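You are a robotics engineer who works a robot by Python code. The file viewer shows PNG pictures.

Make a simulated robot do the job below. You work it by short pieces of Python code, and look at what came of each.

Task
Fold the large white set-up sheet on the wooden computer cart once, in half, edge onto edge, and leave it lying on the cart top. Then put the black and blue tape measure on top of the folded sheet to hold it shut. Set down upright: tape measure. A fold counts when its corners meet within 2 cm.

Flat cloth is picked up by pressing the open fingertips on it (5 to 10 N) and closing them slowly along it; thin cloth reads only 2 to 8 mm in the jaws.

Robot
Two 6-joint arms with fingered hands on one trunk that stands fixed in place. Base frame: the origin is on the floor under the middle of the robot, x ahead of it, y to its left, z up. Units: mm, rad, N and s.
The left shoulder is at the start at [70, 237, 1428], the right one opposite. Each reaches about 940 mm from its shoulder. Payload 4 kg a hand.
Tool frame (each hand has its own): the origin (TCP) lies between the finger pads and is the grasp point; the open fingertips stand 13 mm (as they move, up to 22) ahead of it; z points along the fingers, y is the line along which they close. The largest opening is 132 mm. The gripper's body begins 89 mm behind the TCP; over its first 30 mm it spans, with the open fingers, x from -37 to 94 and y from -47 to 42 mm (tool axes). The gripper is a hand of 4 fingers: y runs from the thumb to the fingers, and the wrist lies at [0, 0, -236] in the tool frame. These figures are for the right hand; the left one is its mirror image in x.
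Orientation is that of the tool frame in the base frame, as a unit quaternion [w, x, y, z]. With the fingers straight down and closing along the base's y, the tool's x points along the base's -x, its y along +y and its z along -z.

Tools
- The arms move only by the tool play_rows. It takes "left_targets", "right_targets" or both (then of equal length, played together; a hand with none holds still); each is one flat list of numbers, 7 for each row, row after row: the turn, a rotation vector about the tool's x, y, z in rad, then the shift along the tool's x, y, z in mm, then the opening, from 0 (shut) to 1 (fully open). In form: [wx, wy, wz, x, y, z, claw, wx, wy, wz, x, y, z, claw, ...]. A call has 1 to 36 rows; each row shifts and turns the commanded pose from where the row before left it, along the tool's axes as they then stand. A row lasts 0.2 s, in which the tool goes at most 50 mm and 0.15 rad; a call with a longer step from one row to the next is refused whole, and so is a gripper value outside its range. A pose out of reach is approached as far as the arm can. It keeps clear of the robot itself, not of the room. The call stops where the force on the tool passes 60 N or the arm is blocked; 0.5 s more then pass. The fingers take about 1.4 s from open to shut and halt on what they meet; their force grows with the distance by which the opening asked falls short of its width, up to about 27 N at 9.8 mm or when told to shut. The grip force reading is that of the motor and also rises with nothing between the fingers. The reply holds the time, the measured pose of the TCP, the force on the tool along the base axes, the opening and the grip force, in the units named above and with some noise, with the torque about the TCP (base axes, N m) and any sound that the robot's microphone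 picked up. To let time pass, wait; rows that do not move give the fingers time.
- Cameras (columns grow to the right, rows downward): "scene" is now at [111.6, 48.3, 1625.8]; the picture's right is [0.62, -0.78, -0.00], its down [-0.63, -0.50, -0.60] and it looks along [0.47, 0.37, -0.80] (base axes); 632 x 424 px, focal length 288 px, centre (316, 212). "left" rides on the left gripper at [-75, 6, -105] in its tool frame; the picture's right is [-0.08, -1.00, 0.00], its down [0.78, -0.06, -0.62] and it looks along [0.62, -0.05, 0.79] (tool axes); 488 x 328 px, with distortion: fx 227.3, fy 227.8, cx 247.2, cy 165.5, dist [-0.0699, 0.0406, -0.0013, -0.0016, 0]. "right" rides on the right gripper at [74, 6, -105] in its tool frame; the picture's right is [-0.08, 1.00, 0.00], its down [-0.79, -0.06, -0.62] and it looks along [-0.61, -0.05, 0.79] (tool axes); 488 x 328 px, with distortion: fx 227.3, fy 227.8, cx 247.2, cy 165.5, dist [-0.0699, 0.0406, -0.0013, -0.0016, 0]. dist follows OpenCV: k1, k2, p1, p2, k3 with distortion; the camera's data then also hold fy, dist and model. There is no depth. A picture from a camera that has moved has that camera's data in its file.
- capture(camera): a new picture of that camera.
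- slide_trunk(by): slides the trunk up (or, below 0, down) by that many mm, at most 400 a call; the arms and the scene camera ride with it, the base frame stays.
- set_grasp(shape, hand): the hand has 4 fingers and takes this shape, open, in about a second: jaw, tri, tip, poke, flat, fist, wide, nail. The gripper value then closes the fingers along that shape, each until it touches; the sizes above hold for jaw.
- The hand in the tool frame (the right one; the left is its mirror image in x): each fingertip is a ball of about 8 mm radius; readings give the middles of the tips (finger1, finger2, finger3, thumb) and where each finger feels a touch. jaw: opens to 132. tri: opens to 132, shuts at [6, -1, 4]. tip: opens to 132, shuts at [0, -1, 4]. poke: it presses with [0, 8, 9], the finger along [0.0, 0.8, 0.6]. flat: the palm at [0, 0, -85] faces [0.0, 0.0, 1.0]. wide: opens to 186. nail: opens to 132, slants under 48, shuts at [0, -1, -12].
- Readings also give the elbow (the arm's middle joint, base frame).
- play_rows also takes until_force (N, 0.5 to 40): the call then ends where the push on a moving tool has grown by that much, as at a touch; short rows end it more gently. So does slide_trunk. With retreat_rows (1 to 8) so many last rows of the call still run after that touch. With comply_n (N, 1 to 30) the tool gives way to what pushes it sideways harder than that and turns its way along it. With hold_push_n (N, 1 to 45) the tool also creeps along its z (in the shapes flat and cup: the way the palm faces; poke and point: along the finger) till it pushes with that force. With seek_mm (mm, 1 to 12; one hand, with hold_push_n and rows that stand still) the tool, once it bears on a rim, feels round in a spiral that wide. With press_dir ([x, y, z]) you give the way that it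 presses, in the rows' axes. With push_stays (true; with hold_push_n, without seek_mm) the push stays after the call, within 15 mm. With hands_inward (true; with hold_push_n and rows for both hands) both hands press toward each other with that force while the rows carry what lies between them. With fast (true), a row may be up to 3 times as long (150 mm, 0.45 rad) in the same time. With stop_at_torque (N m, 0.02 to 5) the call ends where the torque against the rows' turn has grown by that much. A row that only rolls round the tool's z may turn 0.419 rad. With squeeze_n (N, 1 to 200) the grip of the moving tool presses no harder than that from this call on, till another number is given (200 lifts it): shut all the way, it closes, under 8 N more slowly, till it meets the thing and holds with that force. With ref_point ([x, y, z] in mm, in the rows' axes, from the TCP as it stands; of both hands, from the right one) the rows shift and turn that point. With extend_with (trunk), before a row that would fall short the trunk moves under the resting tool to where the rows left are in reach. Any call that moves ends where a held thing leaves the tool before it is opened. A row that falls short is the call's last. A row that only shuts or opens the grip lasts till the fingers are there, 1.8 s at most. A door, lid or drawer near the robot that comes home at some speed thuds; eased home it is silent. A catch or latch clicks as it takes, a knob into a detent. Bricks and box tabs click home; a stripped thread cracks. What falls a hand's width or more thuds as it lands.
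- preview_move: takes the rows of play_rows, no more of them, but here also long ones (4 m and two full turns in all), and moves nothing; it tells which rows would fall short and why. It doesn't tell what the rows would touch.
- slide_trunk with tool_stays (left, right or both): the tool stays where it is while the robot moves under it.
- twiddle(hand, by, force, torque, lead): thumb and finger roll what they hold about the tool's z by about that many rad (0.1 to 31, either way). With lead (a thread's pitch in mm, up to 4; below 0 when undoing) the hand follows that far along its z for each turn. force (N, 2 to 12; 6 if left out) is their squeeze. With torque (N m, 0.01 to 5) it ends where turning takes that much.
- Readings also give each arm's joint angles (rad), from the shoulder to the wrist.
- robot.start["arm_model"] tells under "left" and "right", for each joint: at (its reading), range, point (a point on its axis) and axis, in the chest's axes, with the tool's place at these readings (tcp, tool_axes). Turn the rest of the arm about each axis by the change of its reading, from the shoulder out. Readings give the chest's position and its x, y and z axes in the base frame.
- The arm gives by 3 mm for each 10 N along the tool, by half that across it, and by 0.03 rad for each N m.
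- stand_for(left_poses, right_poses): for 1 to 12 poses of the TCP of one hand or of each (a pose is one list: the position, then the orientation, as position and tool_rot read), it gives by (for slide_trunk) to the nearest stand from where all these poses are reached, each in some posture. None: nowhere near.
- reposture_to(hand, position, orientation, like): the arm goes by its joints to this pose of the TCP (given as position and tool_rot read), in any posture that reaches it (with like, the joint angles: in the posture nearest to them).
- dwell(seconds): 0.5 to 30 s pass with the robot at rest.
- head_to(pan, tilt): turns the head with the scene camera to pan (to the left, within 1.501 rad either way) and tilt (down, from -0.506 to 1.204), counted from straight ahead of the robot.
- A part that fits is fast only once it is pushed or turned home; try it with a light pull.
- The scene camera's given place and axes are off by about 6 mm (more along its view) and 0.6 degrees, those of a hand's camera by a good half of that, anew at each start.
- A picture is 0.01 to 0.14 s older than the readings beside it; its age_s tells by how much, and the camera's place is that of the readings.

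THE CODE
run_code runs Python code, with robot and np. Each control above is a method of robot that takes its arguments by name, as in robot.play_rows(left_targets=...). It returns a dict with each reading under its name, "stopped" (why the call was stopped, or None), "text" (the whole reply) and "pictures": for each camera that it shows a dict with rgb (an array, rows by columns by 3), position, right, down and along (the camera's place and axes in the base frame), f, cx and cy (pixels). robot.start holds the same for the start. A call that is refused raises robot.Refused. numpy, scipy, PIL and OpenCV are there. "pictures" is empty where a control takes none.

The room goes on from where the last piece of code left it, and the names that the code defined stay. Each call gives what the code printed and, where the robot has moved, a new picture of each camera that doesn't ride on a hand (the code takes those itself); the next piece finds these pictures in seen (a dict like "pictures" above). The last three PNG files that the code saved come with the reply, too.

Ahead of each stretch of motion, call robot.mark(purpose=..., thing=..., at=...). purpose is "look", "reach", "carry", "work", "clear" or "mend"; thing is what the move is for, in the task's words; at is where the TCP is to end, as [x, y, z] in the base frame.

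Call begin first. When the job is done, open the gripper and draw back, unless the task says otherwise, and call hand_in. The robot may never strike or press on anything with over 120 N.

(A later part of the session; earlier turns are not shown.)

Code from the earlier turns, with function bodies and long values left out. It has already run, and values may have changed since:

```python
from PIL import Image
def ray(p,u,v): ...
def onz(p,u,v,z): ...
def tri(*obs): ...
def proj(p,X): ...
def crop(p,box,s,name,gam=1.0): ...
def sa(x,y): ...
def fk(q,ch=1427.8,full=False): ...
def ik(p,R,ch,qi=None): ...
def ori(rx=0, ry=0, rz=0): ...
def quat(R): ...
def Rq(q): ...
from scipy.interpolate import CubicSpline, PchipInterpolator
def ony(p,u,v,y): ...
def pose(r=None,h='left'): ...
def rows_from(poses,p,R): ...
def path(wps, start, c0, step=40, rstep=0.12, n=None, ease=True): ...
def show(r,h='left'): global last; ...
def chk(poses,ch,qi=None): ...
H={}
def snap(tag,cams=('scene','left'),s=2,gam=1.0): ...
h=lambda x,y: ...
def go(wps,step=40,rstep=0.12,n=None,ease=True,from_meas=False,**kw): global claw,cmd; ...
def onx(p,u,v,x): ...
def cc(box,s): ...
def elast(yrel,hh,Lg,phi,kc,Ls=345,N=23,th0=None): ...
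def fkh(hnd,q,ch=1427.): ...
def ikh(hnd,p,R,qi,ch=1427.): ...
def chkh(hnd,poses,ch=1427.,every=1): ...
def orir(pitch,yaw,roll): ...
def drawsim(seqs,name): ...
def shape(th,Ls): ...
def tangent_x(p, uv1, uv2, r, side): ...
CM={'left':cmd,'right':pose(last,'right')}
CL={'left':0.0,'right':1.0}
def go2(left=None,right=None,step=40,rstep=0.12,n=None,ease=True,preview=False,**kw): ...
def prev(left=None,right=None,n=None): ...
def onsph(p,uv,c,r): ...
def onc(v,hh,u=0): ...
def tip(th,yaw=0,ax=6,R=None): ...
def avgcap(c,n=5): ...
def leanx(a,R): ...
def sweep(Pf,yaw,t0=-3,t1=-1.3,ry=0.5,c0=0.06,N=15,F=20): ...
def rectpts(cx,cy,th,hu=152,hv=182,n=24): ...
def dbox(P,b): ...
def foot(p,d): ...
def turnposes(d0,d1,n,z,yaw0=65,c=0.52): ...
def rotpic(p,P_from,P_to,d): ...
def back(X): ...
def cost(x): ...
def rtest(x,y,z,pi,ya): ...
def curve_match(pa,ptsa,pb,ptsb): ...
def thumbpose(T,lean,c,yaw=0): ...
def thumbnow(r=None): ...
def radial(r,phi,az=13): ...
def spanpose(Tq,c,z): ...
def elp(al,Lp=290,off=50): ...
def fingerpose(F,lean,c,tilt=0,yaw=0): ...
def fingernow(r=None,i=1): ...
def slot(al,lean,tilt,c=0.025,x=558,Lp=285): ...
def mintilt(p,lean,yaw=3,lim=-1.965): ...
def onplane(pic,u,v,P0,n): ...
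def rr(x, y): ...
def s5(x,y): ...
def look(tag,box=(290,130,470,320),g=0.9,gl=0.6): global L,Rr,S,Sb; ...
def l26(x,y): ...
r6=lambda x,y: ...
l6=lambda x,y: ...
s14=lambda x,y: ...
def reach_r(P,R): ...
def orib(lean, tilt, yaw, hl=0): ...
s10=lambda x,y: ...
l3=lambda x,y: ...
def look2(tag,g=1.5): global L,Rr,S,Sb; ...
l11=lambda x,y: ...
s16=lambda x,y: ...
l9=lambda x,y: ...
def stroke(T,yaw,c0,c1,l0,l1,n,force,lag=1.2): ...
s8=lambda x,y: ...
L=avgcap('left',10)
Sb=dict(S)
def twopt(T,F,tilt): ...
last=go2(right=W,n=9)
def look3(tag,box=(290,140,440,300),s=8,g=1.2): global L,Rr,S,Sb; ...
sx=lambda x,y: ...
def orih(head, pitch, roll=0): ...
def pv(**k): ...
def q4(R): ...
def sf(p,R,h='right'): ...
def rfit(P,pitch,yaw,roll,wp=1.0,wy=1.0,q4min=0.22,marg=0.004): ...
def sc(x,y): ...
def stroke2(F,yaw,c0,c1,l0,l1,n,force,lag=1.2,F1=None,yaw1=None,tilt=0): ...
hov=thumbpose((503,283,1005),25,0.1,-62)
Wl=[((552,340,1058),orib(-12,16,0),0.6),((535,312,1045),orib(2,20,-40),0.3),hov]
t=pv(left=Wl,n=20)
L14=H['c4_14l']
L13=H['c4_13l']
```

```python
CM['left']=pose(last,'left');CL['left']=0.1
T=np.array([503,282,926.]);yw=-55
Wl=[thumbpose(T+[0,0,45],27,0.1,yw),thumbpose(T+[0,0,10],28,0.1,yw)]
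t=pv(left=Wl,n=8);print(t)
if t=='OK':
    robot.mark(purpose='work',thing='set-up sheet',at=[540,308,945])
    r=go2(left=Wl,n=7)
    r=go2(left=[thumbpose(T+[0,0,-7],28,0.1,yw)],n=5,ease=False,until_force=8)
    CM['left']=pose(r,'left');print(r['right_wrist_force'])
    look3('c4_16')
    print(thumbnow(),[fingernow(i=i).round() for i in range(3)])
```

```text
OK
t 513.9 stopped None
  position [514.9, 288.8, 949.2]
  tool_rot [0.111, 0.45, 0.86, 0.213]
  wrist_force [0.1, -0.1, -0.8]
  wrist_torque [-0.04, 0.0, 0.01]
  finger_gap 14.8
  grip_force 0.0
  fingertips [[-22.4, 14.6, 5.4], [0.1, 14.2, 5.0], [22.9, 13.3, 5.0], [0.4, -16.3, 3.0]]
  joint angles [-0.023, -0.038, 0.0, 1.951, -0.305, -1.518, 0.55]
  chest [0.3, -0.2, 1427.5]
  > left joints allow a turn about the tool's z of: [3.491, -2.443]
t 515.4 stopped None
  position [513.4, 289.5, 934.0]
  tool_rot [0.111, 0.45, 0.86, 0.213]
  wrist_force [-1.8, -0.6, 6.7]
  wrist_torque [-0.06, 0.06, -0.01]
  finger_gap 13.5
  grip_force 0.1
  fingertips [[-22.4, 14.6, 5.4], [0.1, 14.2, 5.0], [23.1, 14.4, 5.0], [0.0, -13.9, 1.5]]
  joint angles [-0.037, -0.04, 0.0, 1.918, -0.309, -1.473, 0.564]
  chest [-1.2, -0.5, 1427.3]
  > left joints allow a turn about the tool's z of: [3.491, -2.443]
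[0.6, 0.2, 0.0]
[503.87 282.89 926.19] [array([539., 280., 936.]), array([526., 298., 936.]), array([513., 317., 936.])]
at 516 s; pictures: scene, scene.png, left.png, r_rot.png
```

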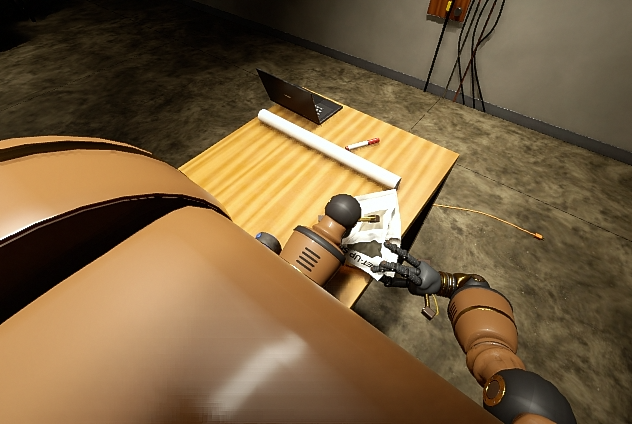

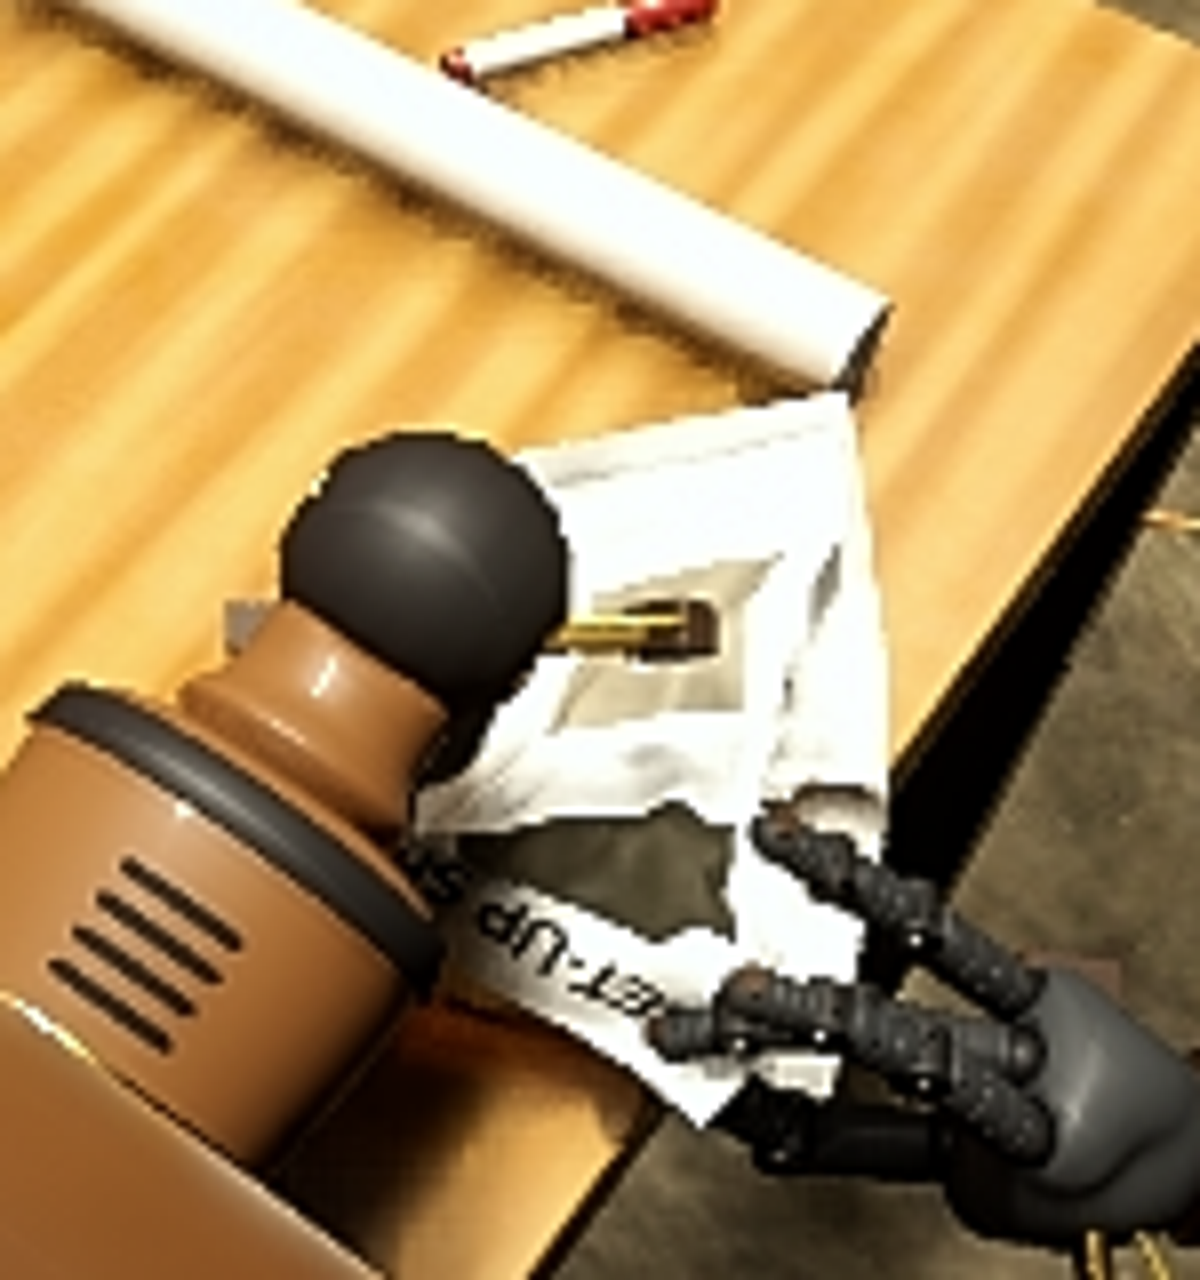

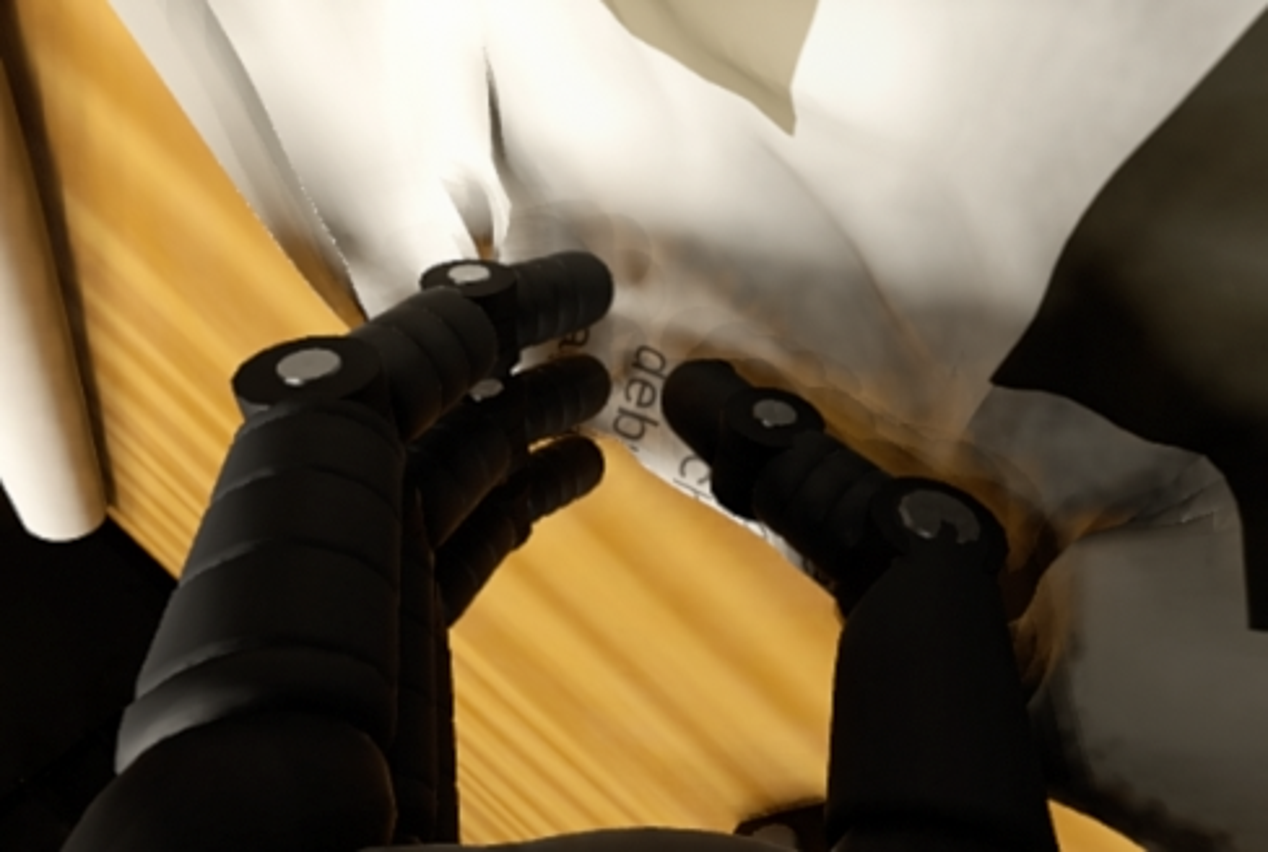

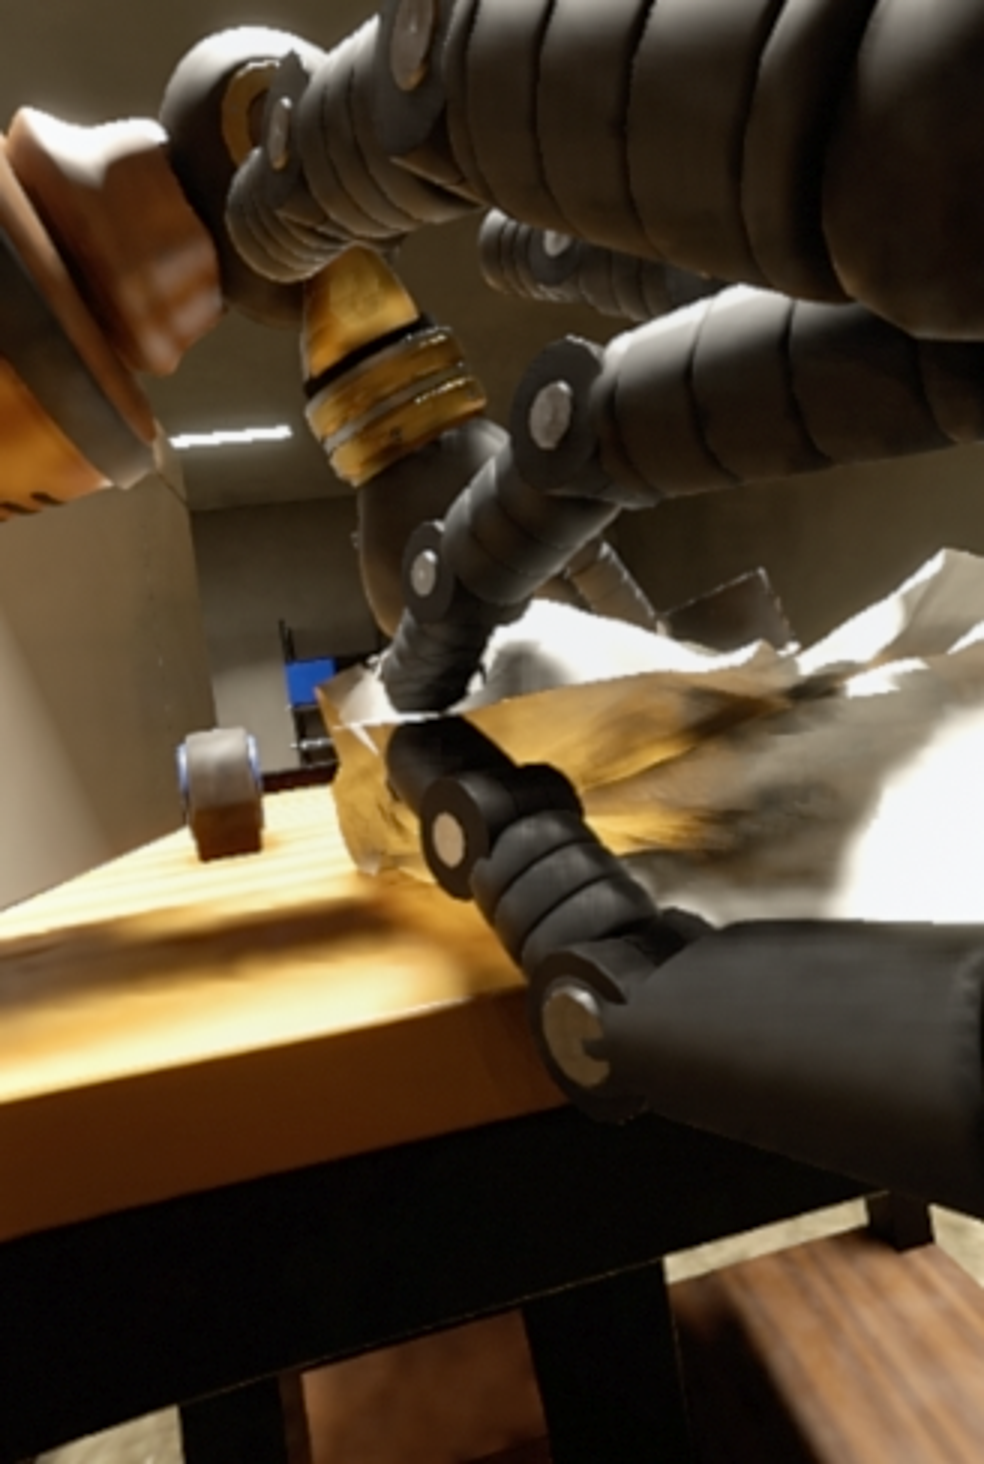

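```python
def stroke3(T,yaw,keys,n,force,lag=1.2,pin='thumb'):
    # keys: list of (c,lean); pinned thumb or middle finger
    s=np.r_[0,np.cumsum(np.r_[0.4,0.8,np.ones(n-4),0.8,0.4])];s/=s[-1]
    cs=np.array([k[0] for k in keys]);ls=np.array([k[1] for k in keys]);c0,c1=cs[0],cs[-1]
    P=[]
    for i in range(1,n+2):
        a=s[min(i,n)];b=np.interp(i-lag,np.arange(n+1),s);c=c0+(c1-c0)*a;l=np.interp(c,cs,ls)
        w=thumbpose(T,l,c,yaw) if pin=='thumb' else fingerpose(T,l,c,0,yaw)
        P.append((w[0],w[1],c0+(c1-c0)*b))
    P.append((P[-1][0],P[-1][1],c1))
    rows=rows_from(P,*CM['left'])
    t=robot.preview_move(left_targets=rows)['text']
    if 'every row is in reach' not in t: print(t[:300]);return None
    lm=np.radians(ls.mean())
    r=robot.play_rows(left_targets=rows,hold_push_n=force,press_dir=[0,-float(np.sin(lm)),float(np.cos(lm))]);show(r,'left')
    CM['left']=pose(r,'left');CL['left']=c1
    return r
T0=thumbnow()
r=stroke3(T0,-55,[(0.1,28),(0.32,23),(0.56,19)],10,12)
print(r['right_wrist_force'])
look3('c4_17');print(thumbnow(),[fingernow(i=i).round() for i in range(3)])
```

```text
t 518.4 stopped None
  position [539.1, 306.4, 944.6]
  tool_rot [0.074, 0.454, 0.876, 0.142]
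  wrist_force [-1.2, -2.0, 12.3]
  wrist_torque [-0.33, 0.51, 0.05]
  finger_gap 73.9
  grip_force 2.7
  fingertips [[-22.3, 42.5, 5.4], [-0.2, 44.9, 5.1], [22.7, 41.0, 5.5], [0.0, -50.1, 2.9]]
  joint angles [0.133, 0.089, 0.0, 1.798, -0.093, -1.665, 0.592]
  chest [-1.2, -1.3, 1427.0]
  > left_touch: [-, -, -, [0.4, -55.8, 13.1]]
  > left joints allow a turn about the tool's z of: [3.491, -2.269]
[-0.3, 0.1, 0.5]
[501.02 279.52 926.  ] [array([586., 312., 953.]), array([575., 332., 954.]), array([559., 348., 952.])]
at 518 s; pictures: scene, scene.png, left.png, r_rot.png
```

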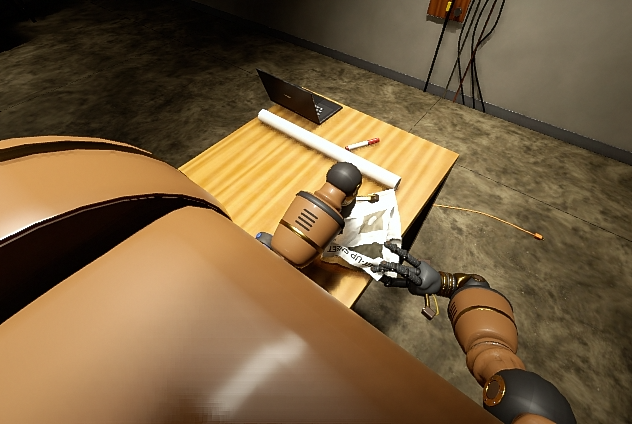

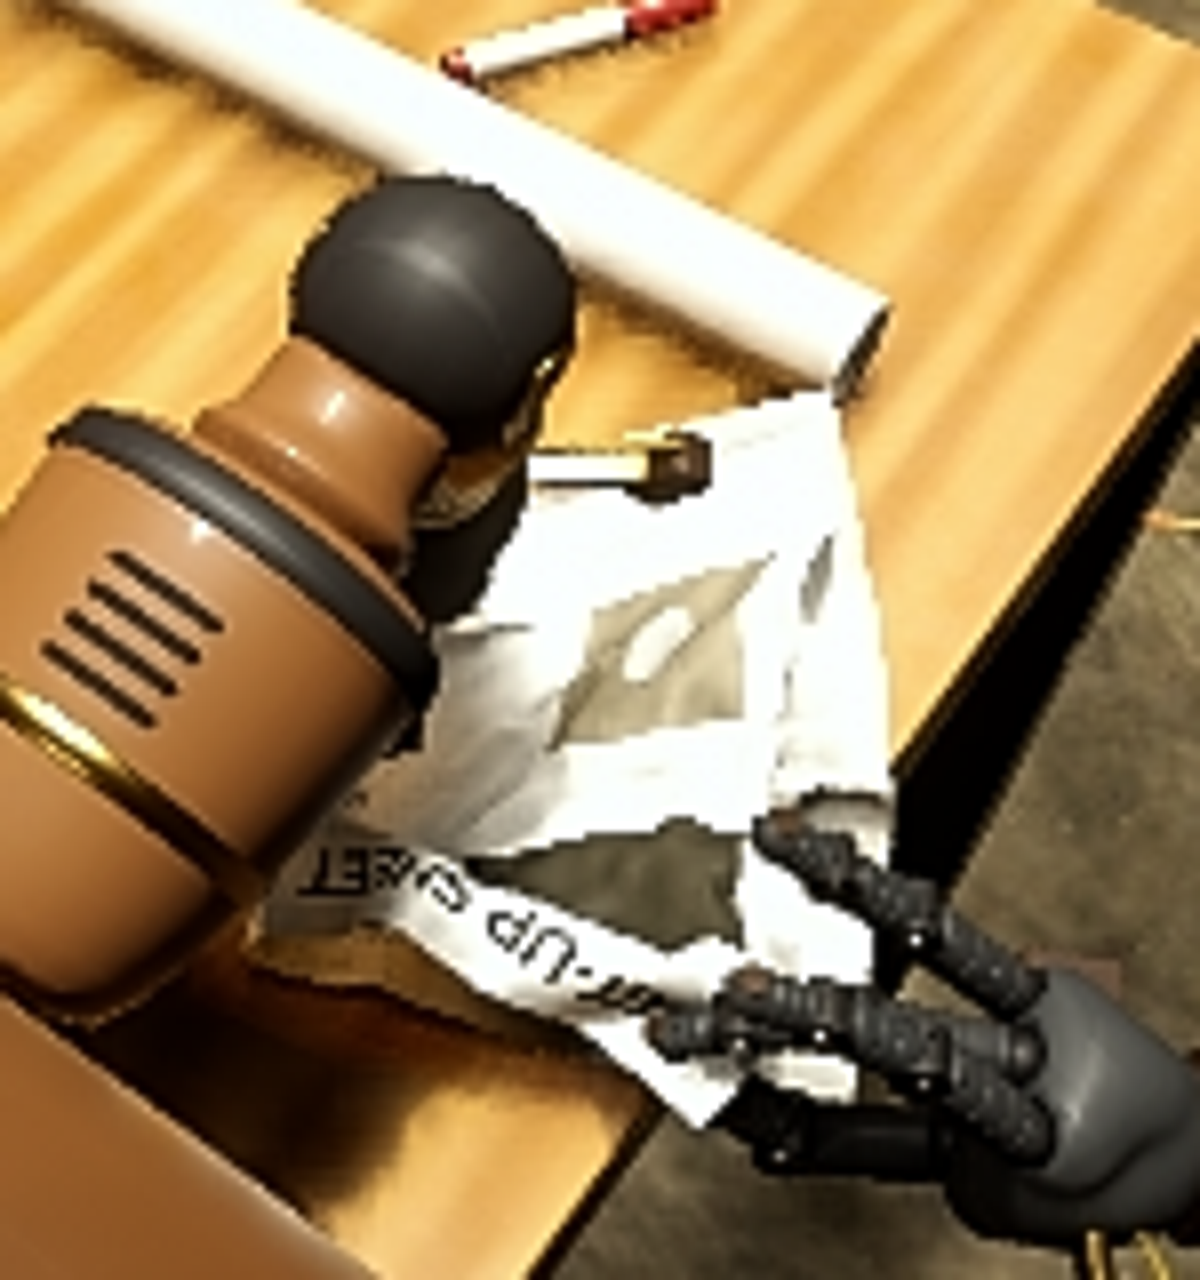

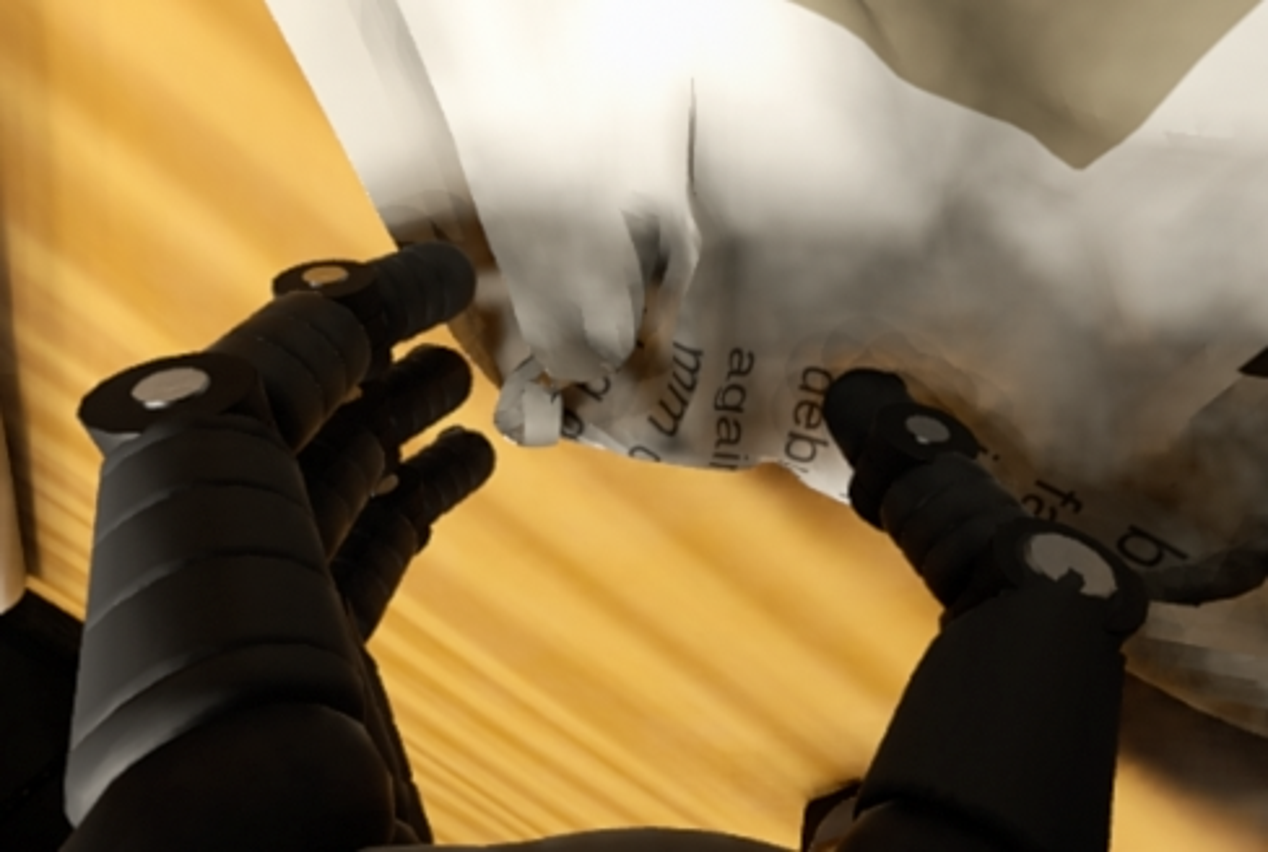

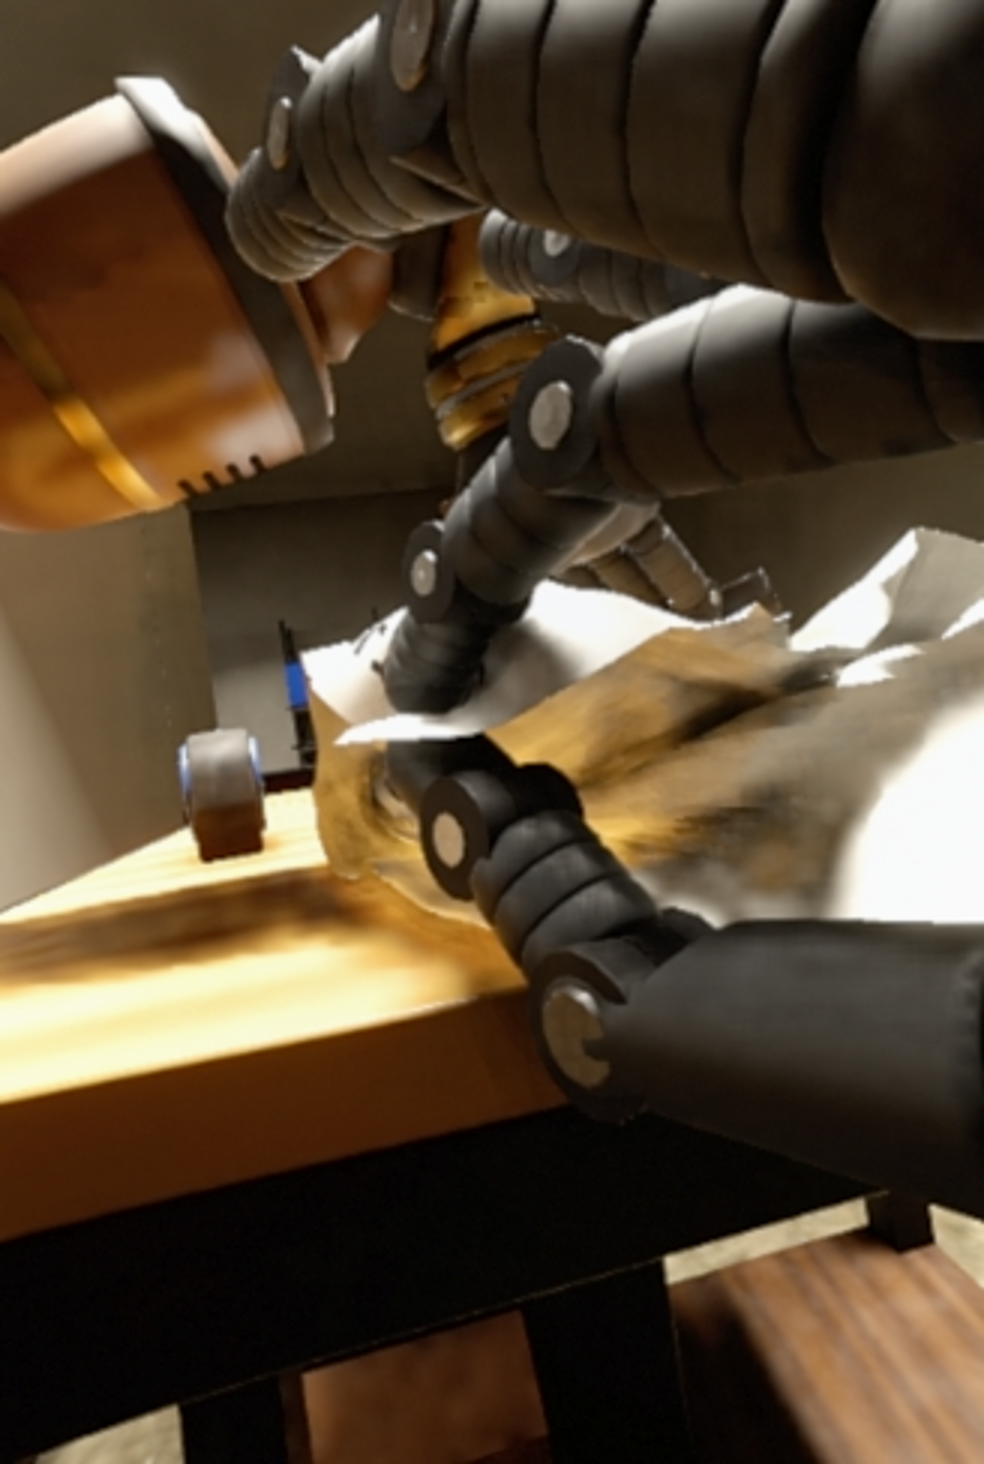

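```python
from PIL import ImageDraw
def overlay(p,pts,name,box=(0,0,488,328),s=2.6,gam=0.9):
    a=(255*(p['rgb']/255.)**gam).astype(np.uint8)
    im=Image.fromarray(a).crop(box);im=im.resize((int(im.width*s),int(im.height*s)),Image.BICUBIC);d=ImageDraw.Draw(im)
    for X,col in pts:
        u,v=(proj(p,X)[0]+.5-np.array(box[:2]))*s;d.ellipse([u-5,v-5,u+5,v+5],outline=col,width=2)
    im.save(name)
for z in (922,932,945): print(z,[np.round(onz(L,*l26(*p),z)) for p in [(690,200),(640,300),(570,270),(470,190),(515,330),(525,410),(400,245),(330,120),(690,355),(820,372)]])
L16=H['c4_16l']
print('pleat top',tri((L,*l26(690,78)),(L16,*l26(485,45))))
print('tan nb',tri((L,*l26(1082,168)),(L16,*l26(793,134))))
crop(L,(130,0,330,190),7,'a.png',1.4)
```

```text
922 [array([562., 276., 922.]), array([555., 301., 922.]), array([572., 309., 922.]), array([601., 311., 922.]), array([573., 334., 922.]), array([557., 354., 922.]), array([610., 339., 922.]), array([638., 324., 922.]), array([537., 303., 922.]), array([514., 282., 922.])]
932 [array([562., 272., 932.]), array([555., 295., 932.]), array([571., 302., 932.]), array([598., 305., 932.]), array([572., 326., 932.]), array([557., 344., 932.]), array([606., 330., 932.]), array([631., 316., 932.]), array([539., 297., 932.]), array([518., 278., 932.])]
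945 [array([561., 267., 945.]), array([556., 288., 945.]), array([570., 294., 945.]), array([594., 296., 945.]), array([571., 315., 945.]), array([558., 331., 945.]), array([601., 318., 945.]), array([623., 306., 945.]), array([541., 289., 945.]), array([523., 272., 945.])]
pleat top (array([574.23, 253.24, 944.07]), [np.float64(0.7099821788806744), np.float64(0.7099821788806816)])
tan nb (array([528.39, 224.21, 955.37]), [np.float64(0.2934427597881773), np.float64(0.29344275978832335)])
at 518 s; pictures: a.png
```

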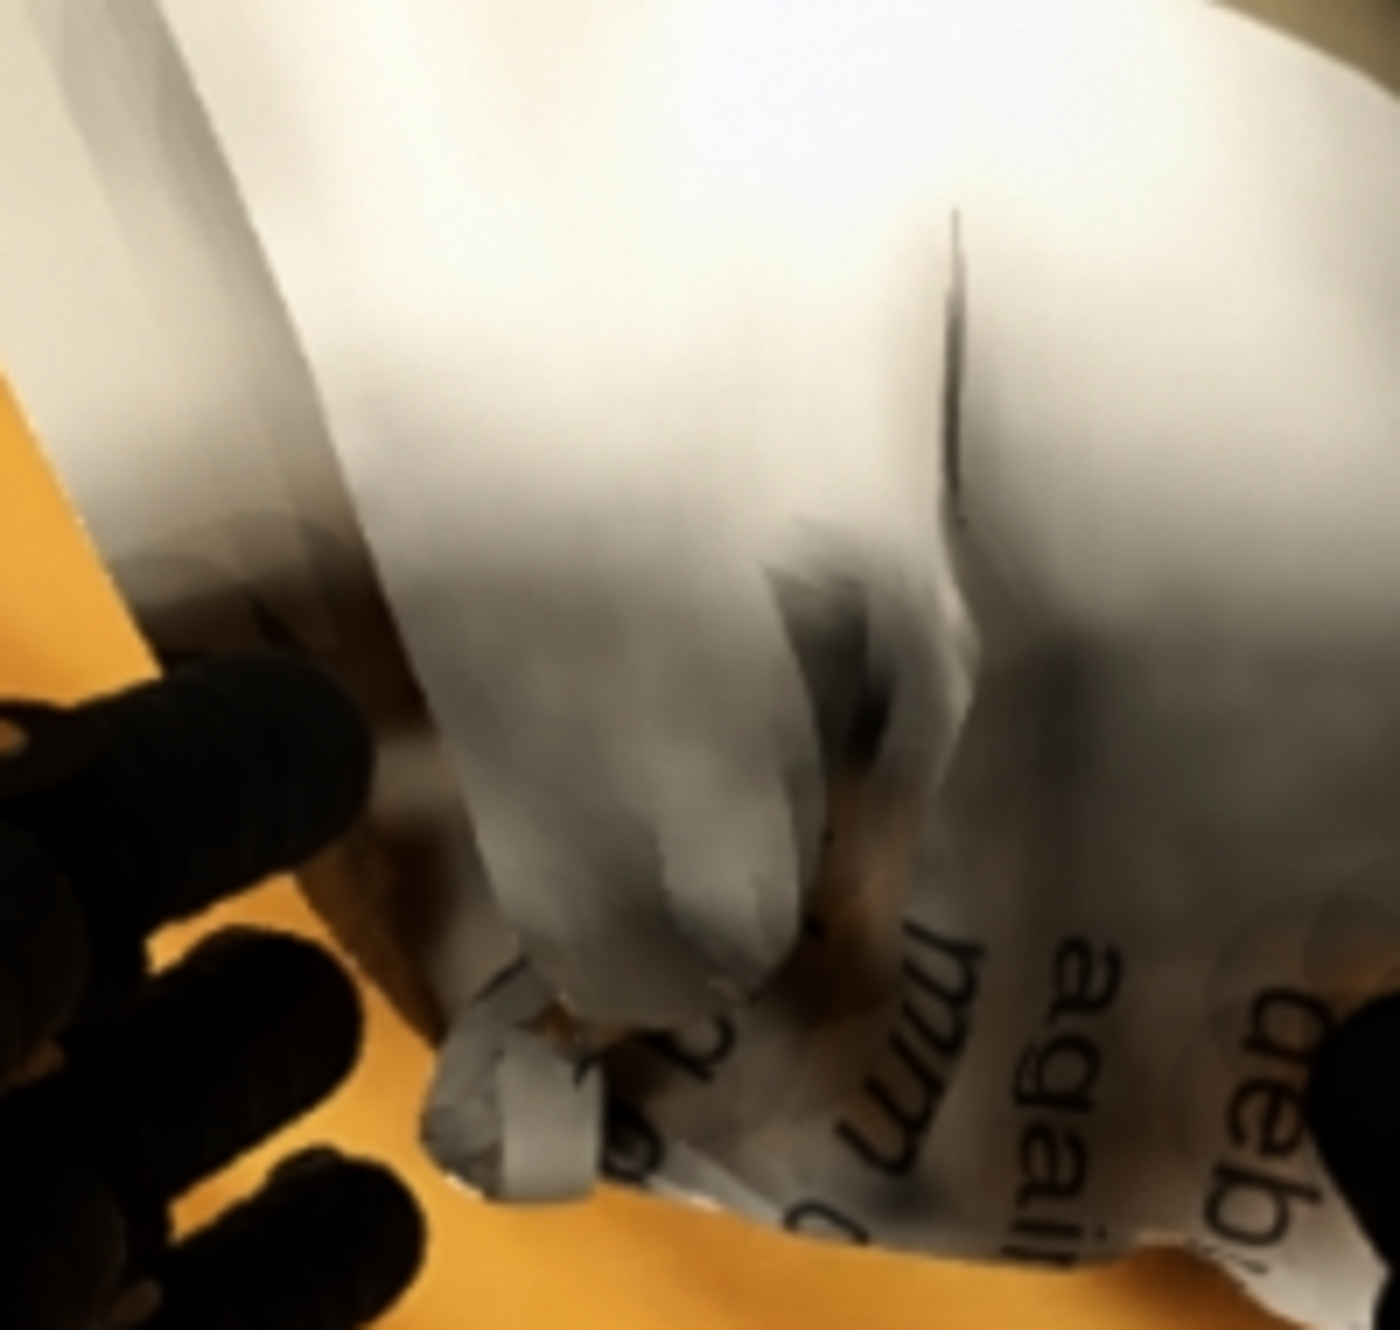

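```python
def pivot(T,keys,n,force,lag=1.0,pin='thumb'):
    # keys: list of (c,lean,yaw), evenly timed
    K=np.array(keys,float);f=PchipInterpolator(np.linspace(0,1,len(K)),K)
    s=np.r_[0,np.cumsum(np.r_[0.4,0.8,np.ones(n-4),0.8,0.4])];s/=s[-1]
    P=[]
    for i in range(1,n+2):
        c,l,y=f(s[min(i,n)]);cb=f(np.interp(i-lag,np.arange(n+1),s))[0]
        w=thumbpose(T,l,c,y) if pin=='thumb' else fingerpose(T,l,c,0,y)
        P.append((w[0],w[1],float(cb)))
    P.append((P[-1][0],P[-1][1],float(K[-1,0])))
    rows=rows_from(P,*CM['left'])
    t=robot.preview_move(left_targets=rows)['text']
    if 'every row is in reach' not in t: print(t[:300]);return None
    lm=np.radians(K[:,1].mean())
    r=robot.play_rows(left_targets=rows,hold_push_n=force,press_dir=[0,-float(np.sin(lm)),float(np.cos(lm))]);show(r,'left')
    CM['left']=pose(r,'left');CL['left']=float(K[-1,0])
    return r
T0=thumbnow()
r=pivot(T0,[(0.56,19,-55),(0.52,24,-66),(0.43,20,-76),(0.42,9,-77),(0.42,0,-77)],14,11)
look3('c4_18');print(thumbnow(),[fingernow(i=i).round() for i in range(3)])
```

```text
t 522.1 stopped None
  position [539.1, 288.6, 930.5]
  tool_rot [0.005, 0.624, 0.781, 0.009]
  wrist_force [2.2, 1.1, 9.8]
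  wrist_torque [0.01, 0.02, -0.03]
  finger_gap 54.6
  grip_force 0.0
  fingertips [[-23.1, 33.5, 4.9], [0.4, 34.8, 5.0], [22.3, 34.6, 5.2], [0.4, -37.3, 5.0]]
  joint angles [0.284, 0.133, 0.0, 1.587, 0.126, -1.852, 0.223]
  chest [-0.2, -0.6, 1428.4]
  > left joints allow a turn about the tool's z of: [3.142, -2.793]
[502.73 280.8  924.74] [array([577., 274., 926.]), array([573., 297., 926.]), array([568., 318., 926.])]
at 522 s; pictures: scene, scene.png, left.png, r_rot.png
```

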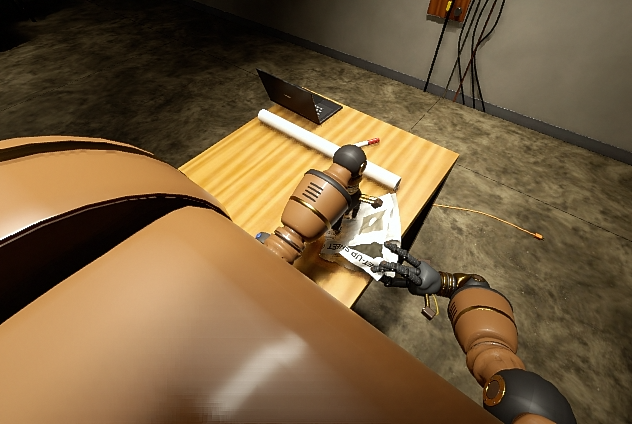

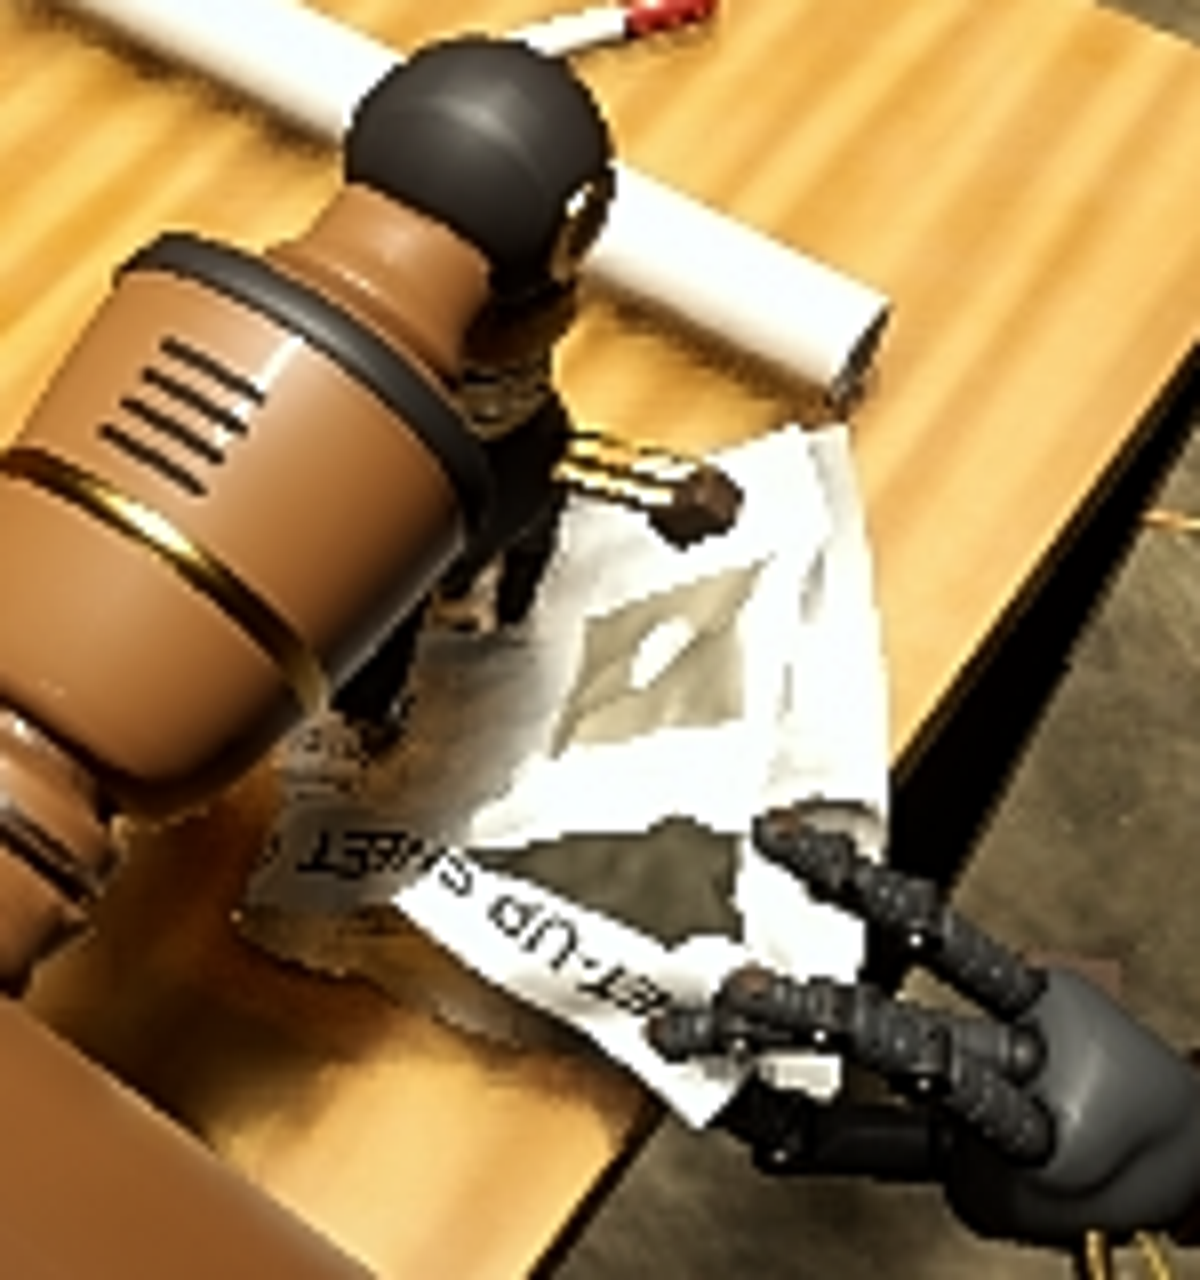

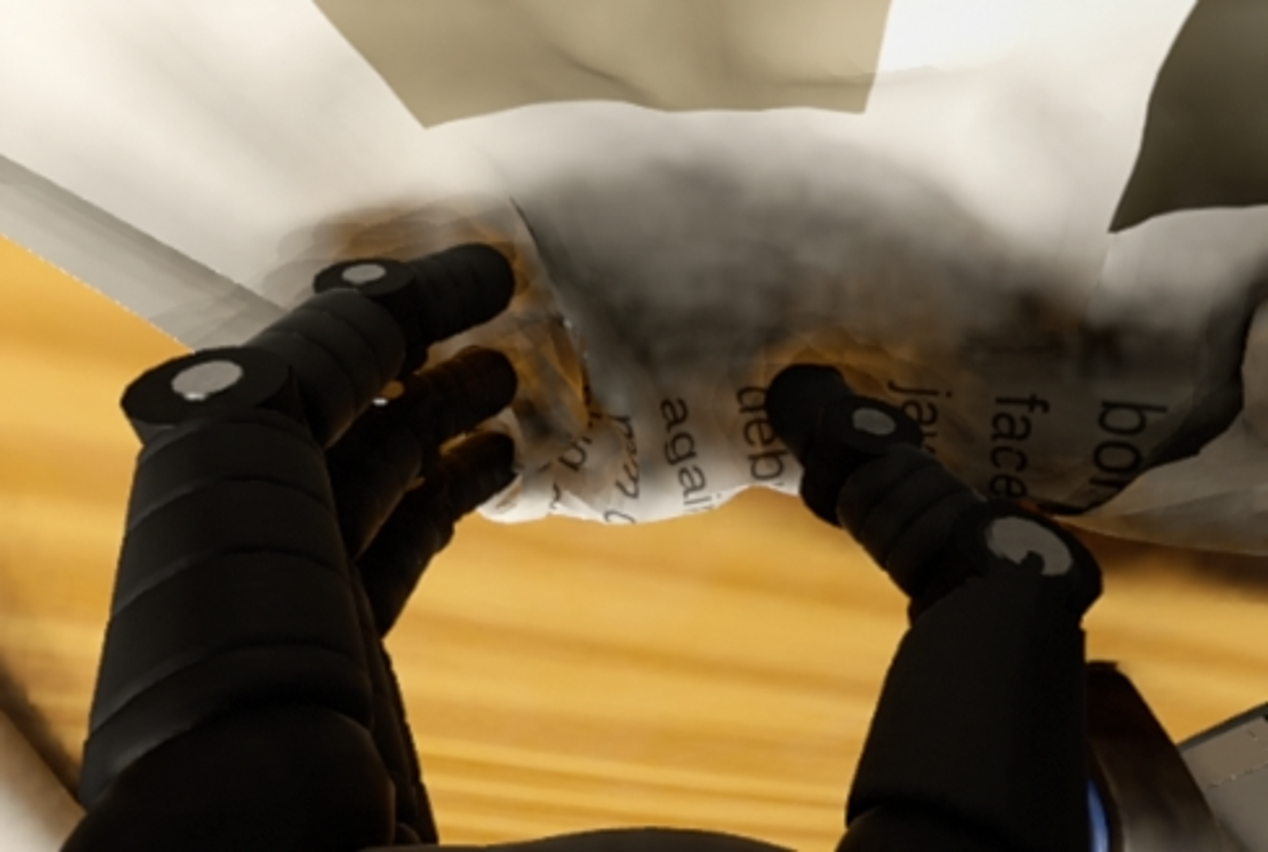

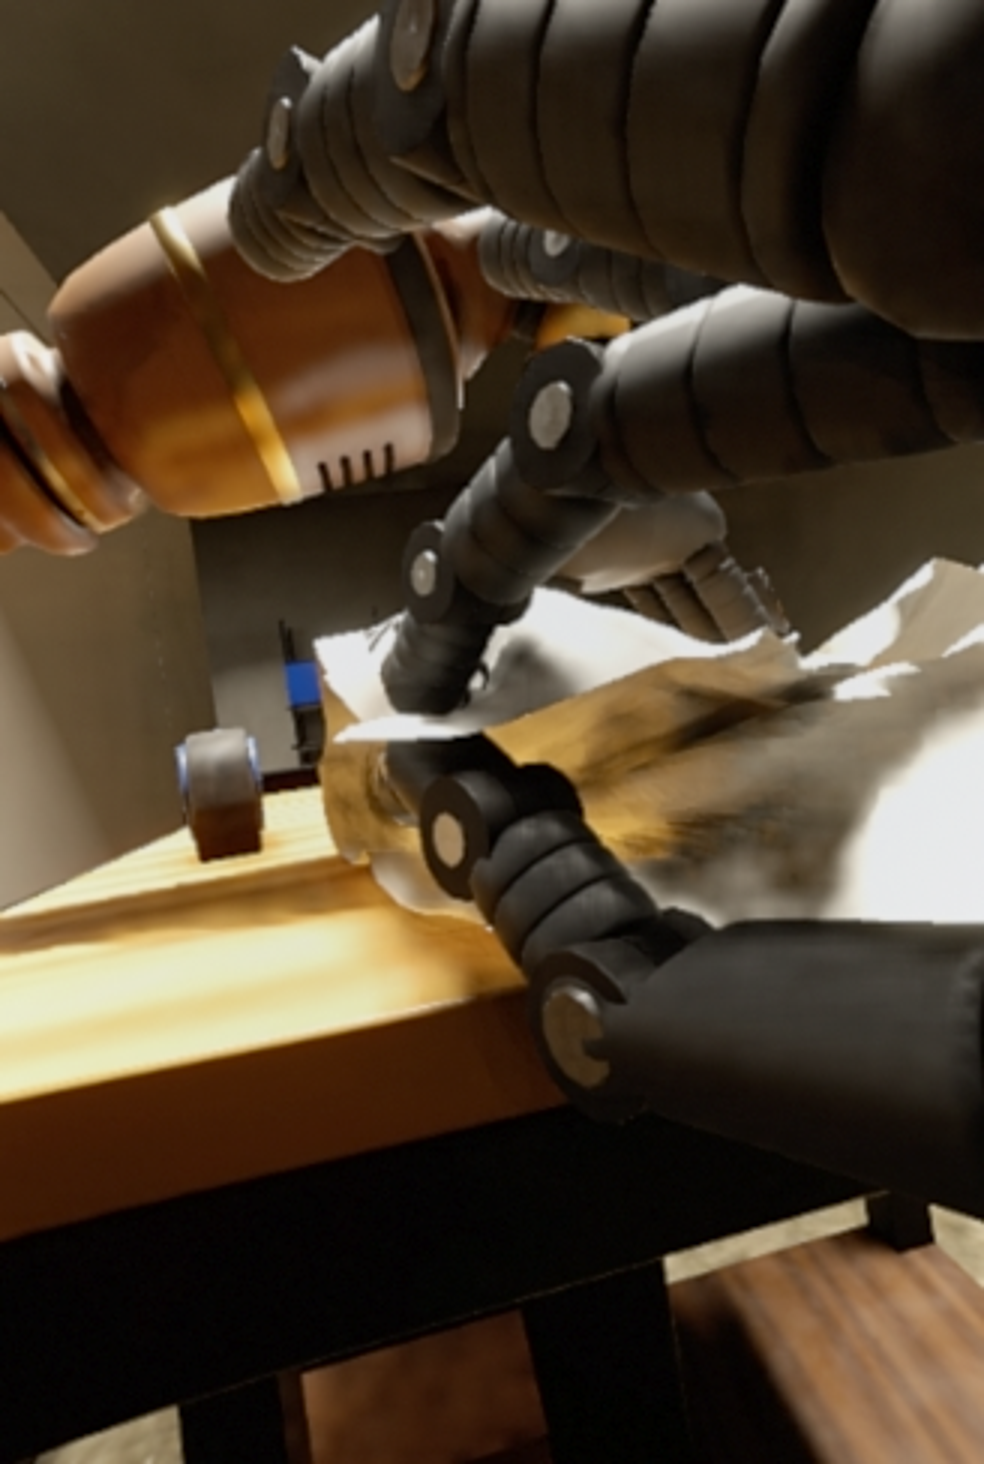

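```python
T0=thumbnow()
r=pivot(T0,[(0.42,0.5,-77),(0.55,1,-73),(0.68,1,-70)],8,15)
print(r['right_wrist_force'])
look3('c4_19');print(thumbnow(),[fingernow(i=i).round() for i in range(3)])
```

```text
t 524.6 stopped None
  position [553.4, 298.4, 930.1]
  tool_rot [0.003, 0.575, 0.818, 0.004]
  wrist_force [-0.9, -1.4, 15.1]
  wrist_torque [-0.07, 0.28, -0.03]
  finger_gap 93.0
  grip_force 3.2
  fingertips [[-22.5, 54.7, 6.1], [0.0, 57.8, 4.8], [23.1, 48.5, 6.3], [0.0, -51.6, 4.0]]
  joint angles [0.332, 0.154, 0.0, 1.511, 0.15, -1.836, 0.335]
  chest [-1.3, -0.8, 1428.1]
  > left joints allow a turn about the tool's z of: [3.316, -2.618]
[0.3, 0.3, 0.6]
[504.89 280.94 925.58] [array([613., 296., 925.]), array([608., 318., 926.]), array([591., 337., 924.])]
at 525 s; pictures: scene, scene.png, left.png, r_rot.png
```

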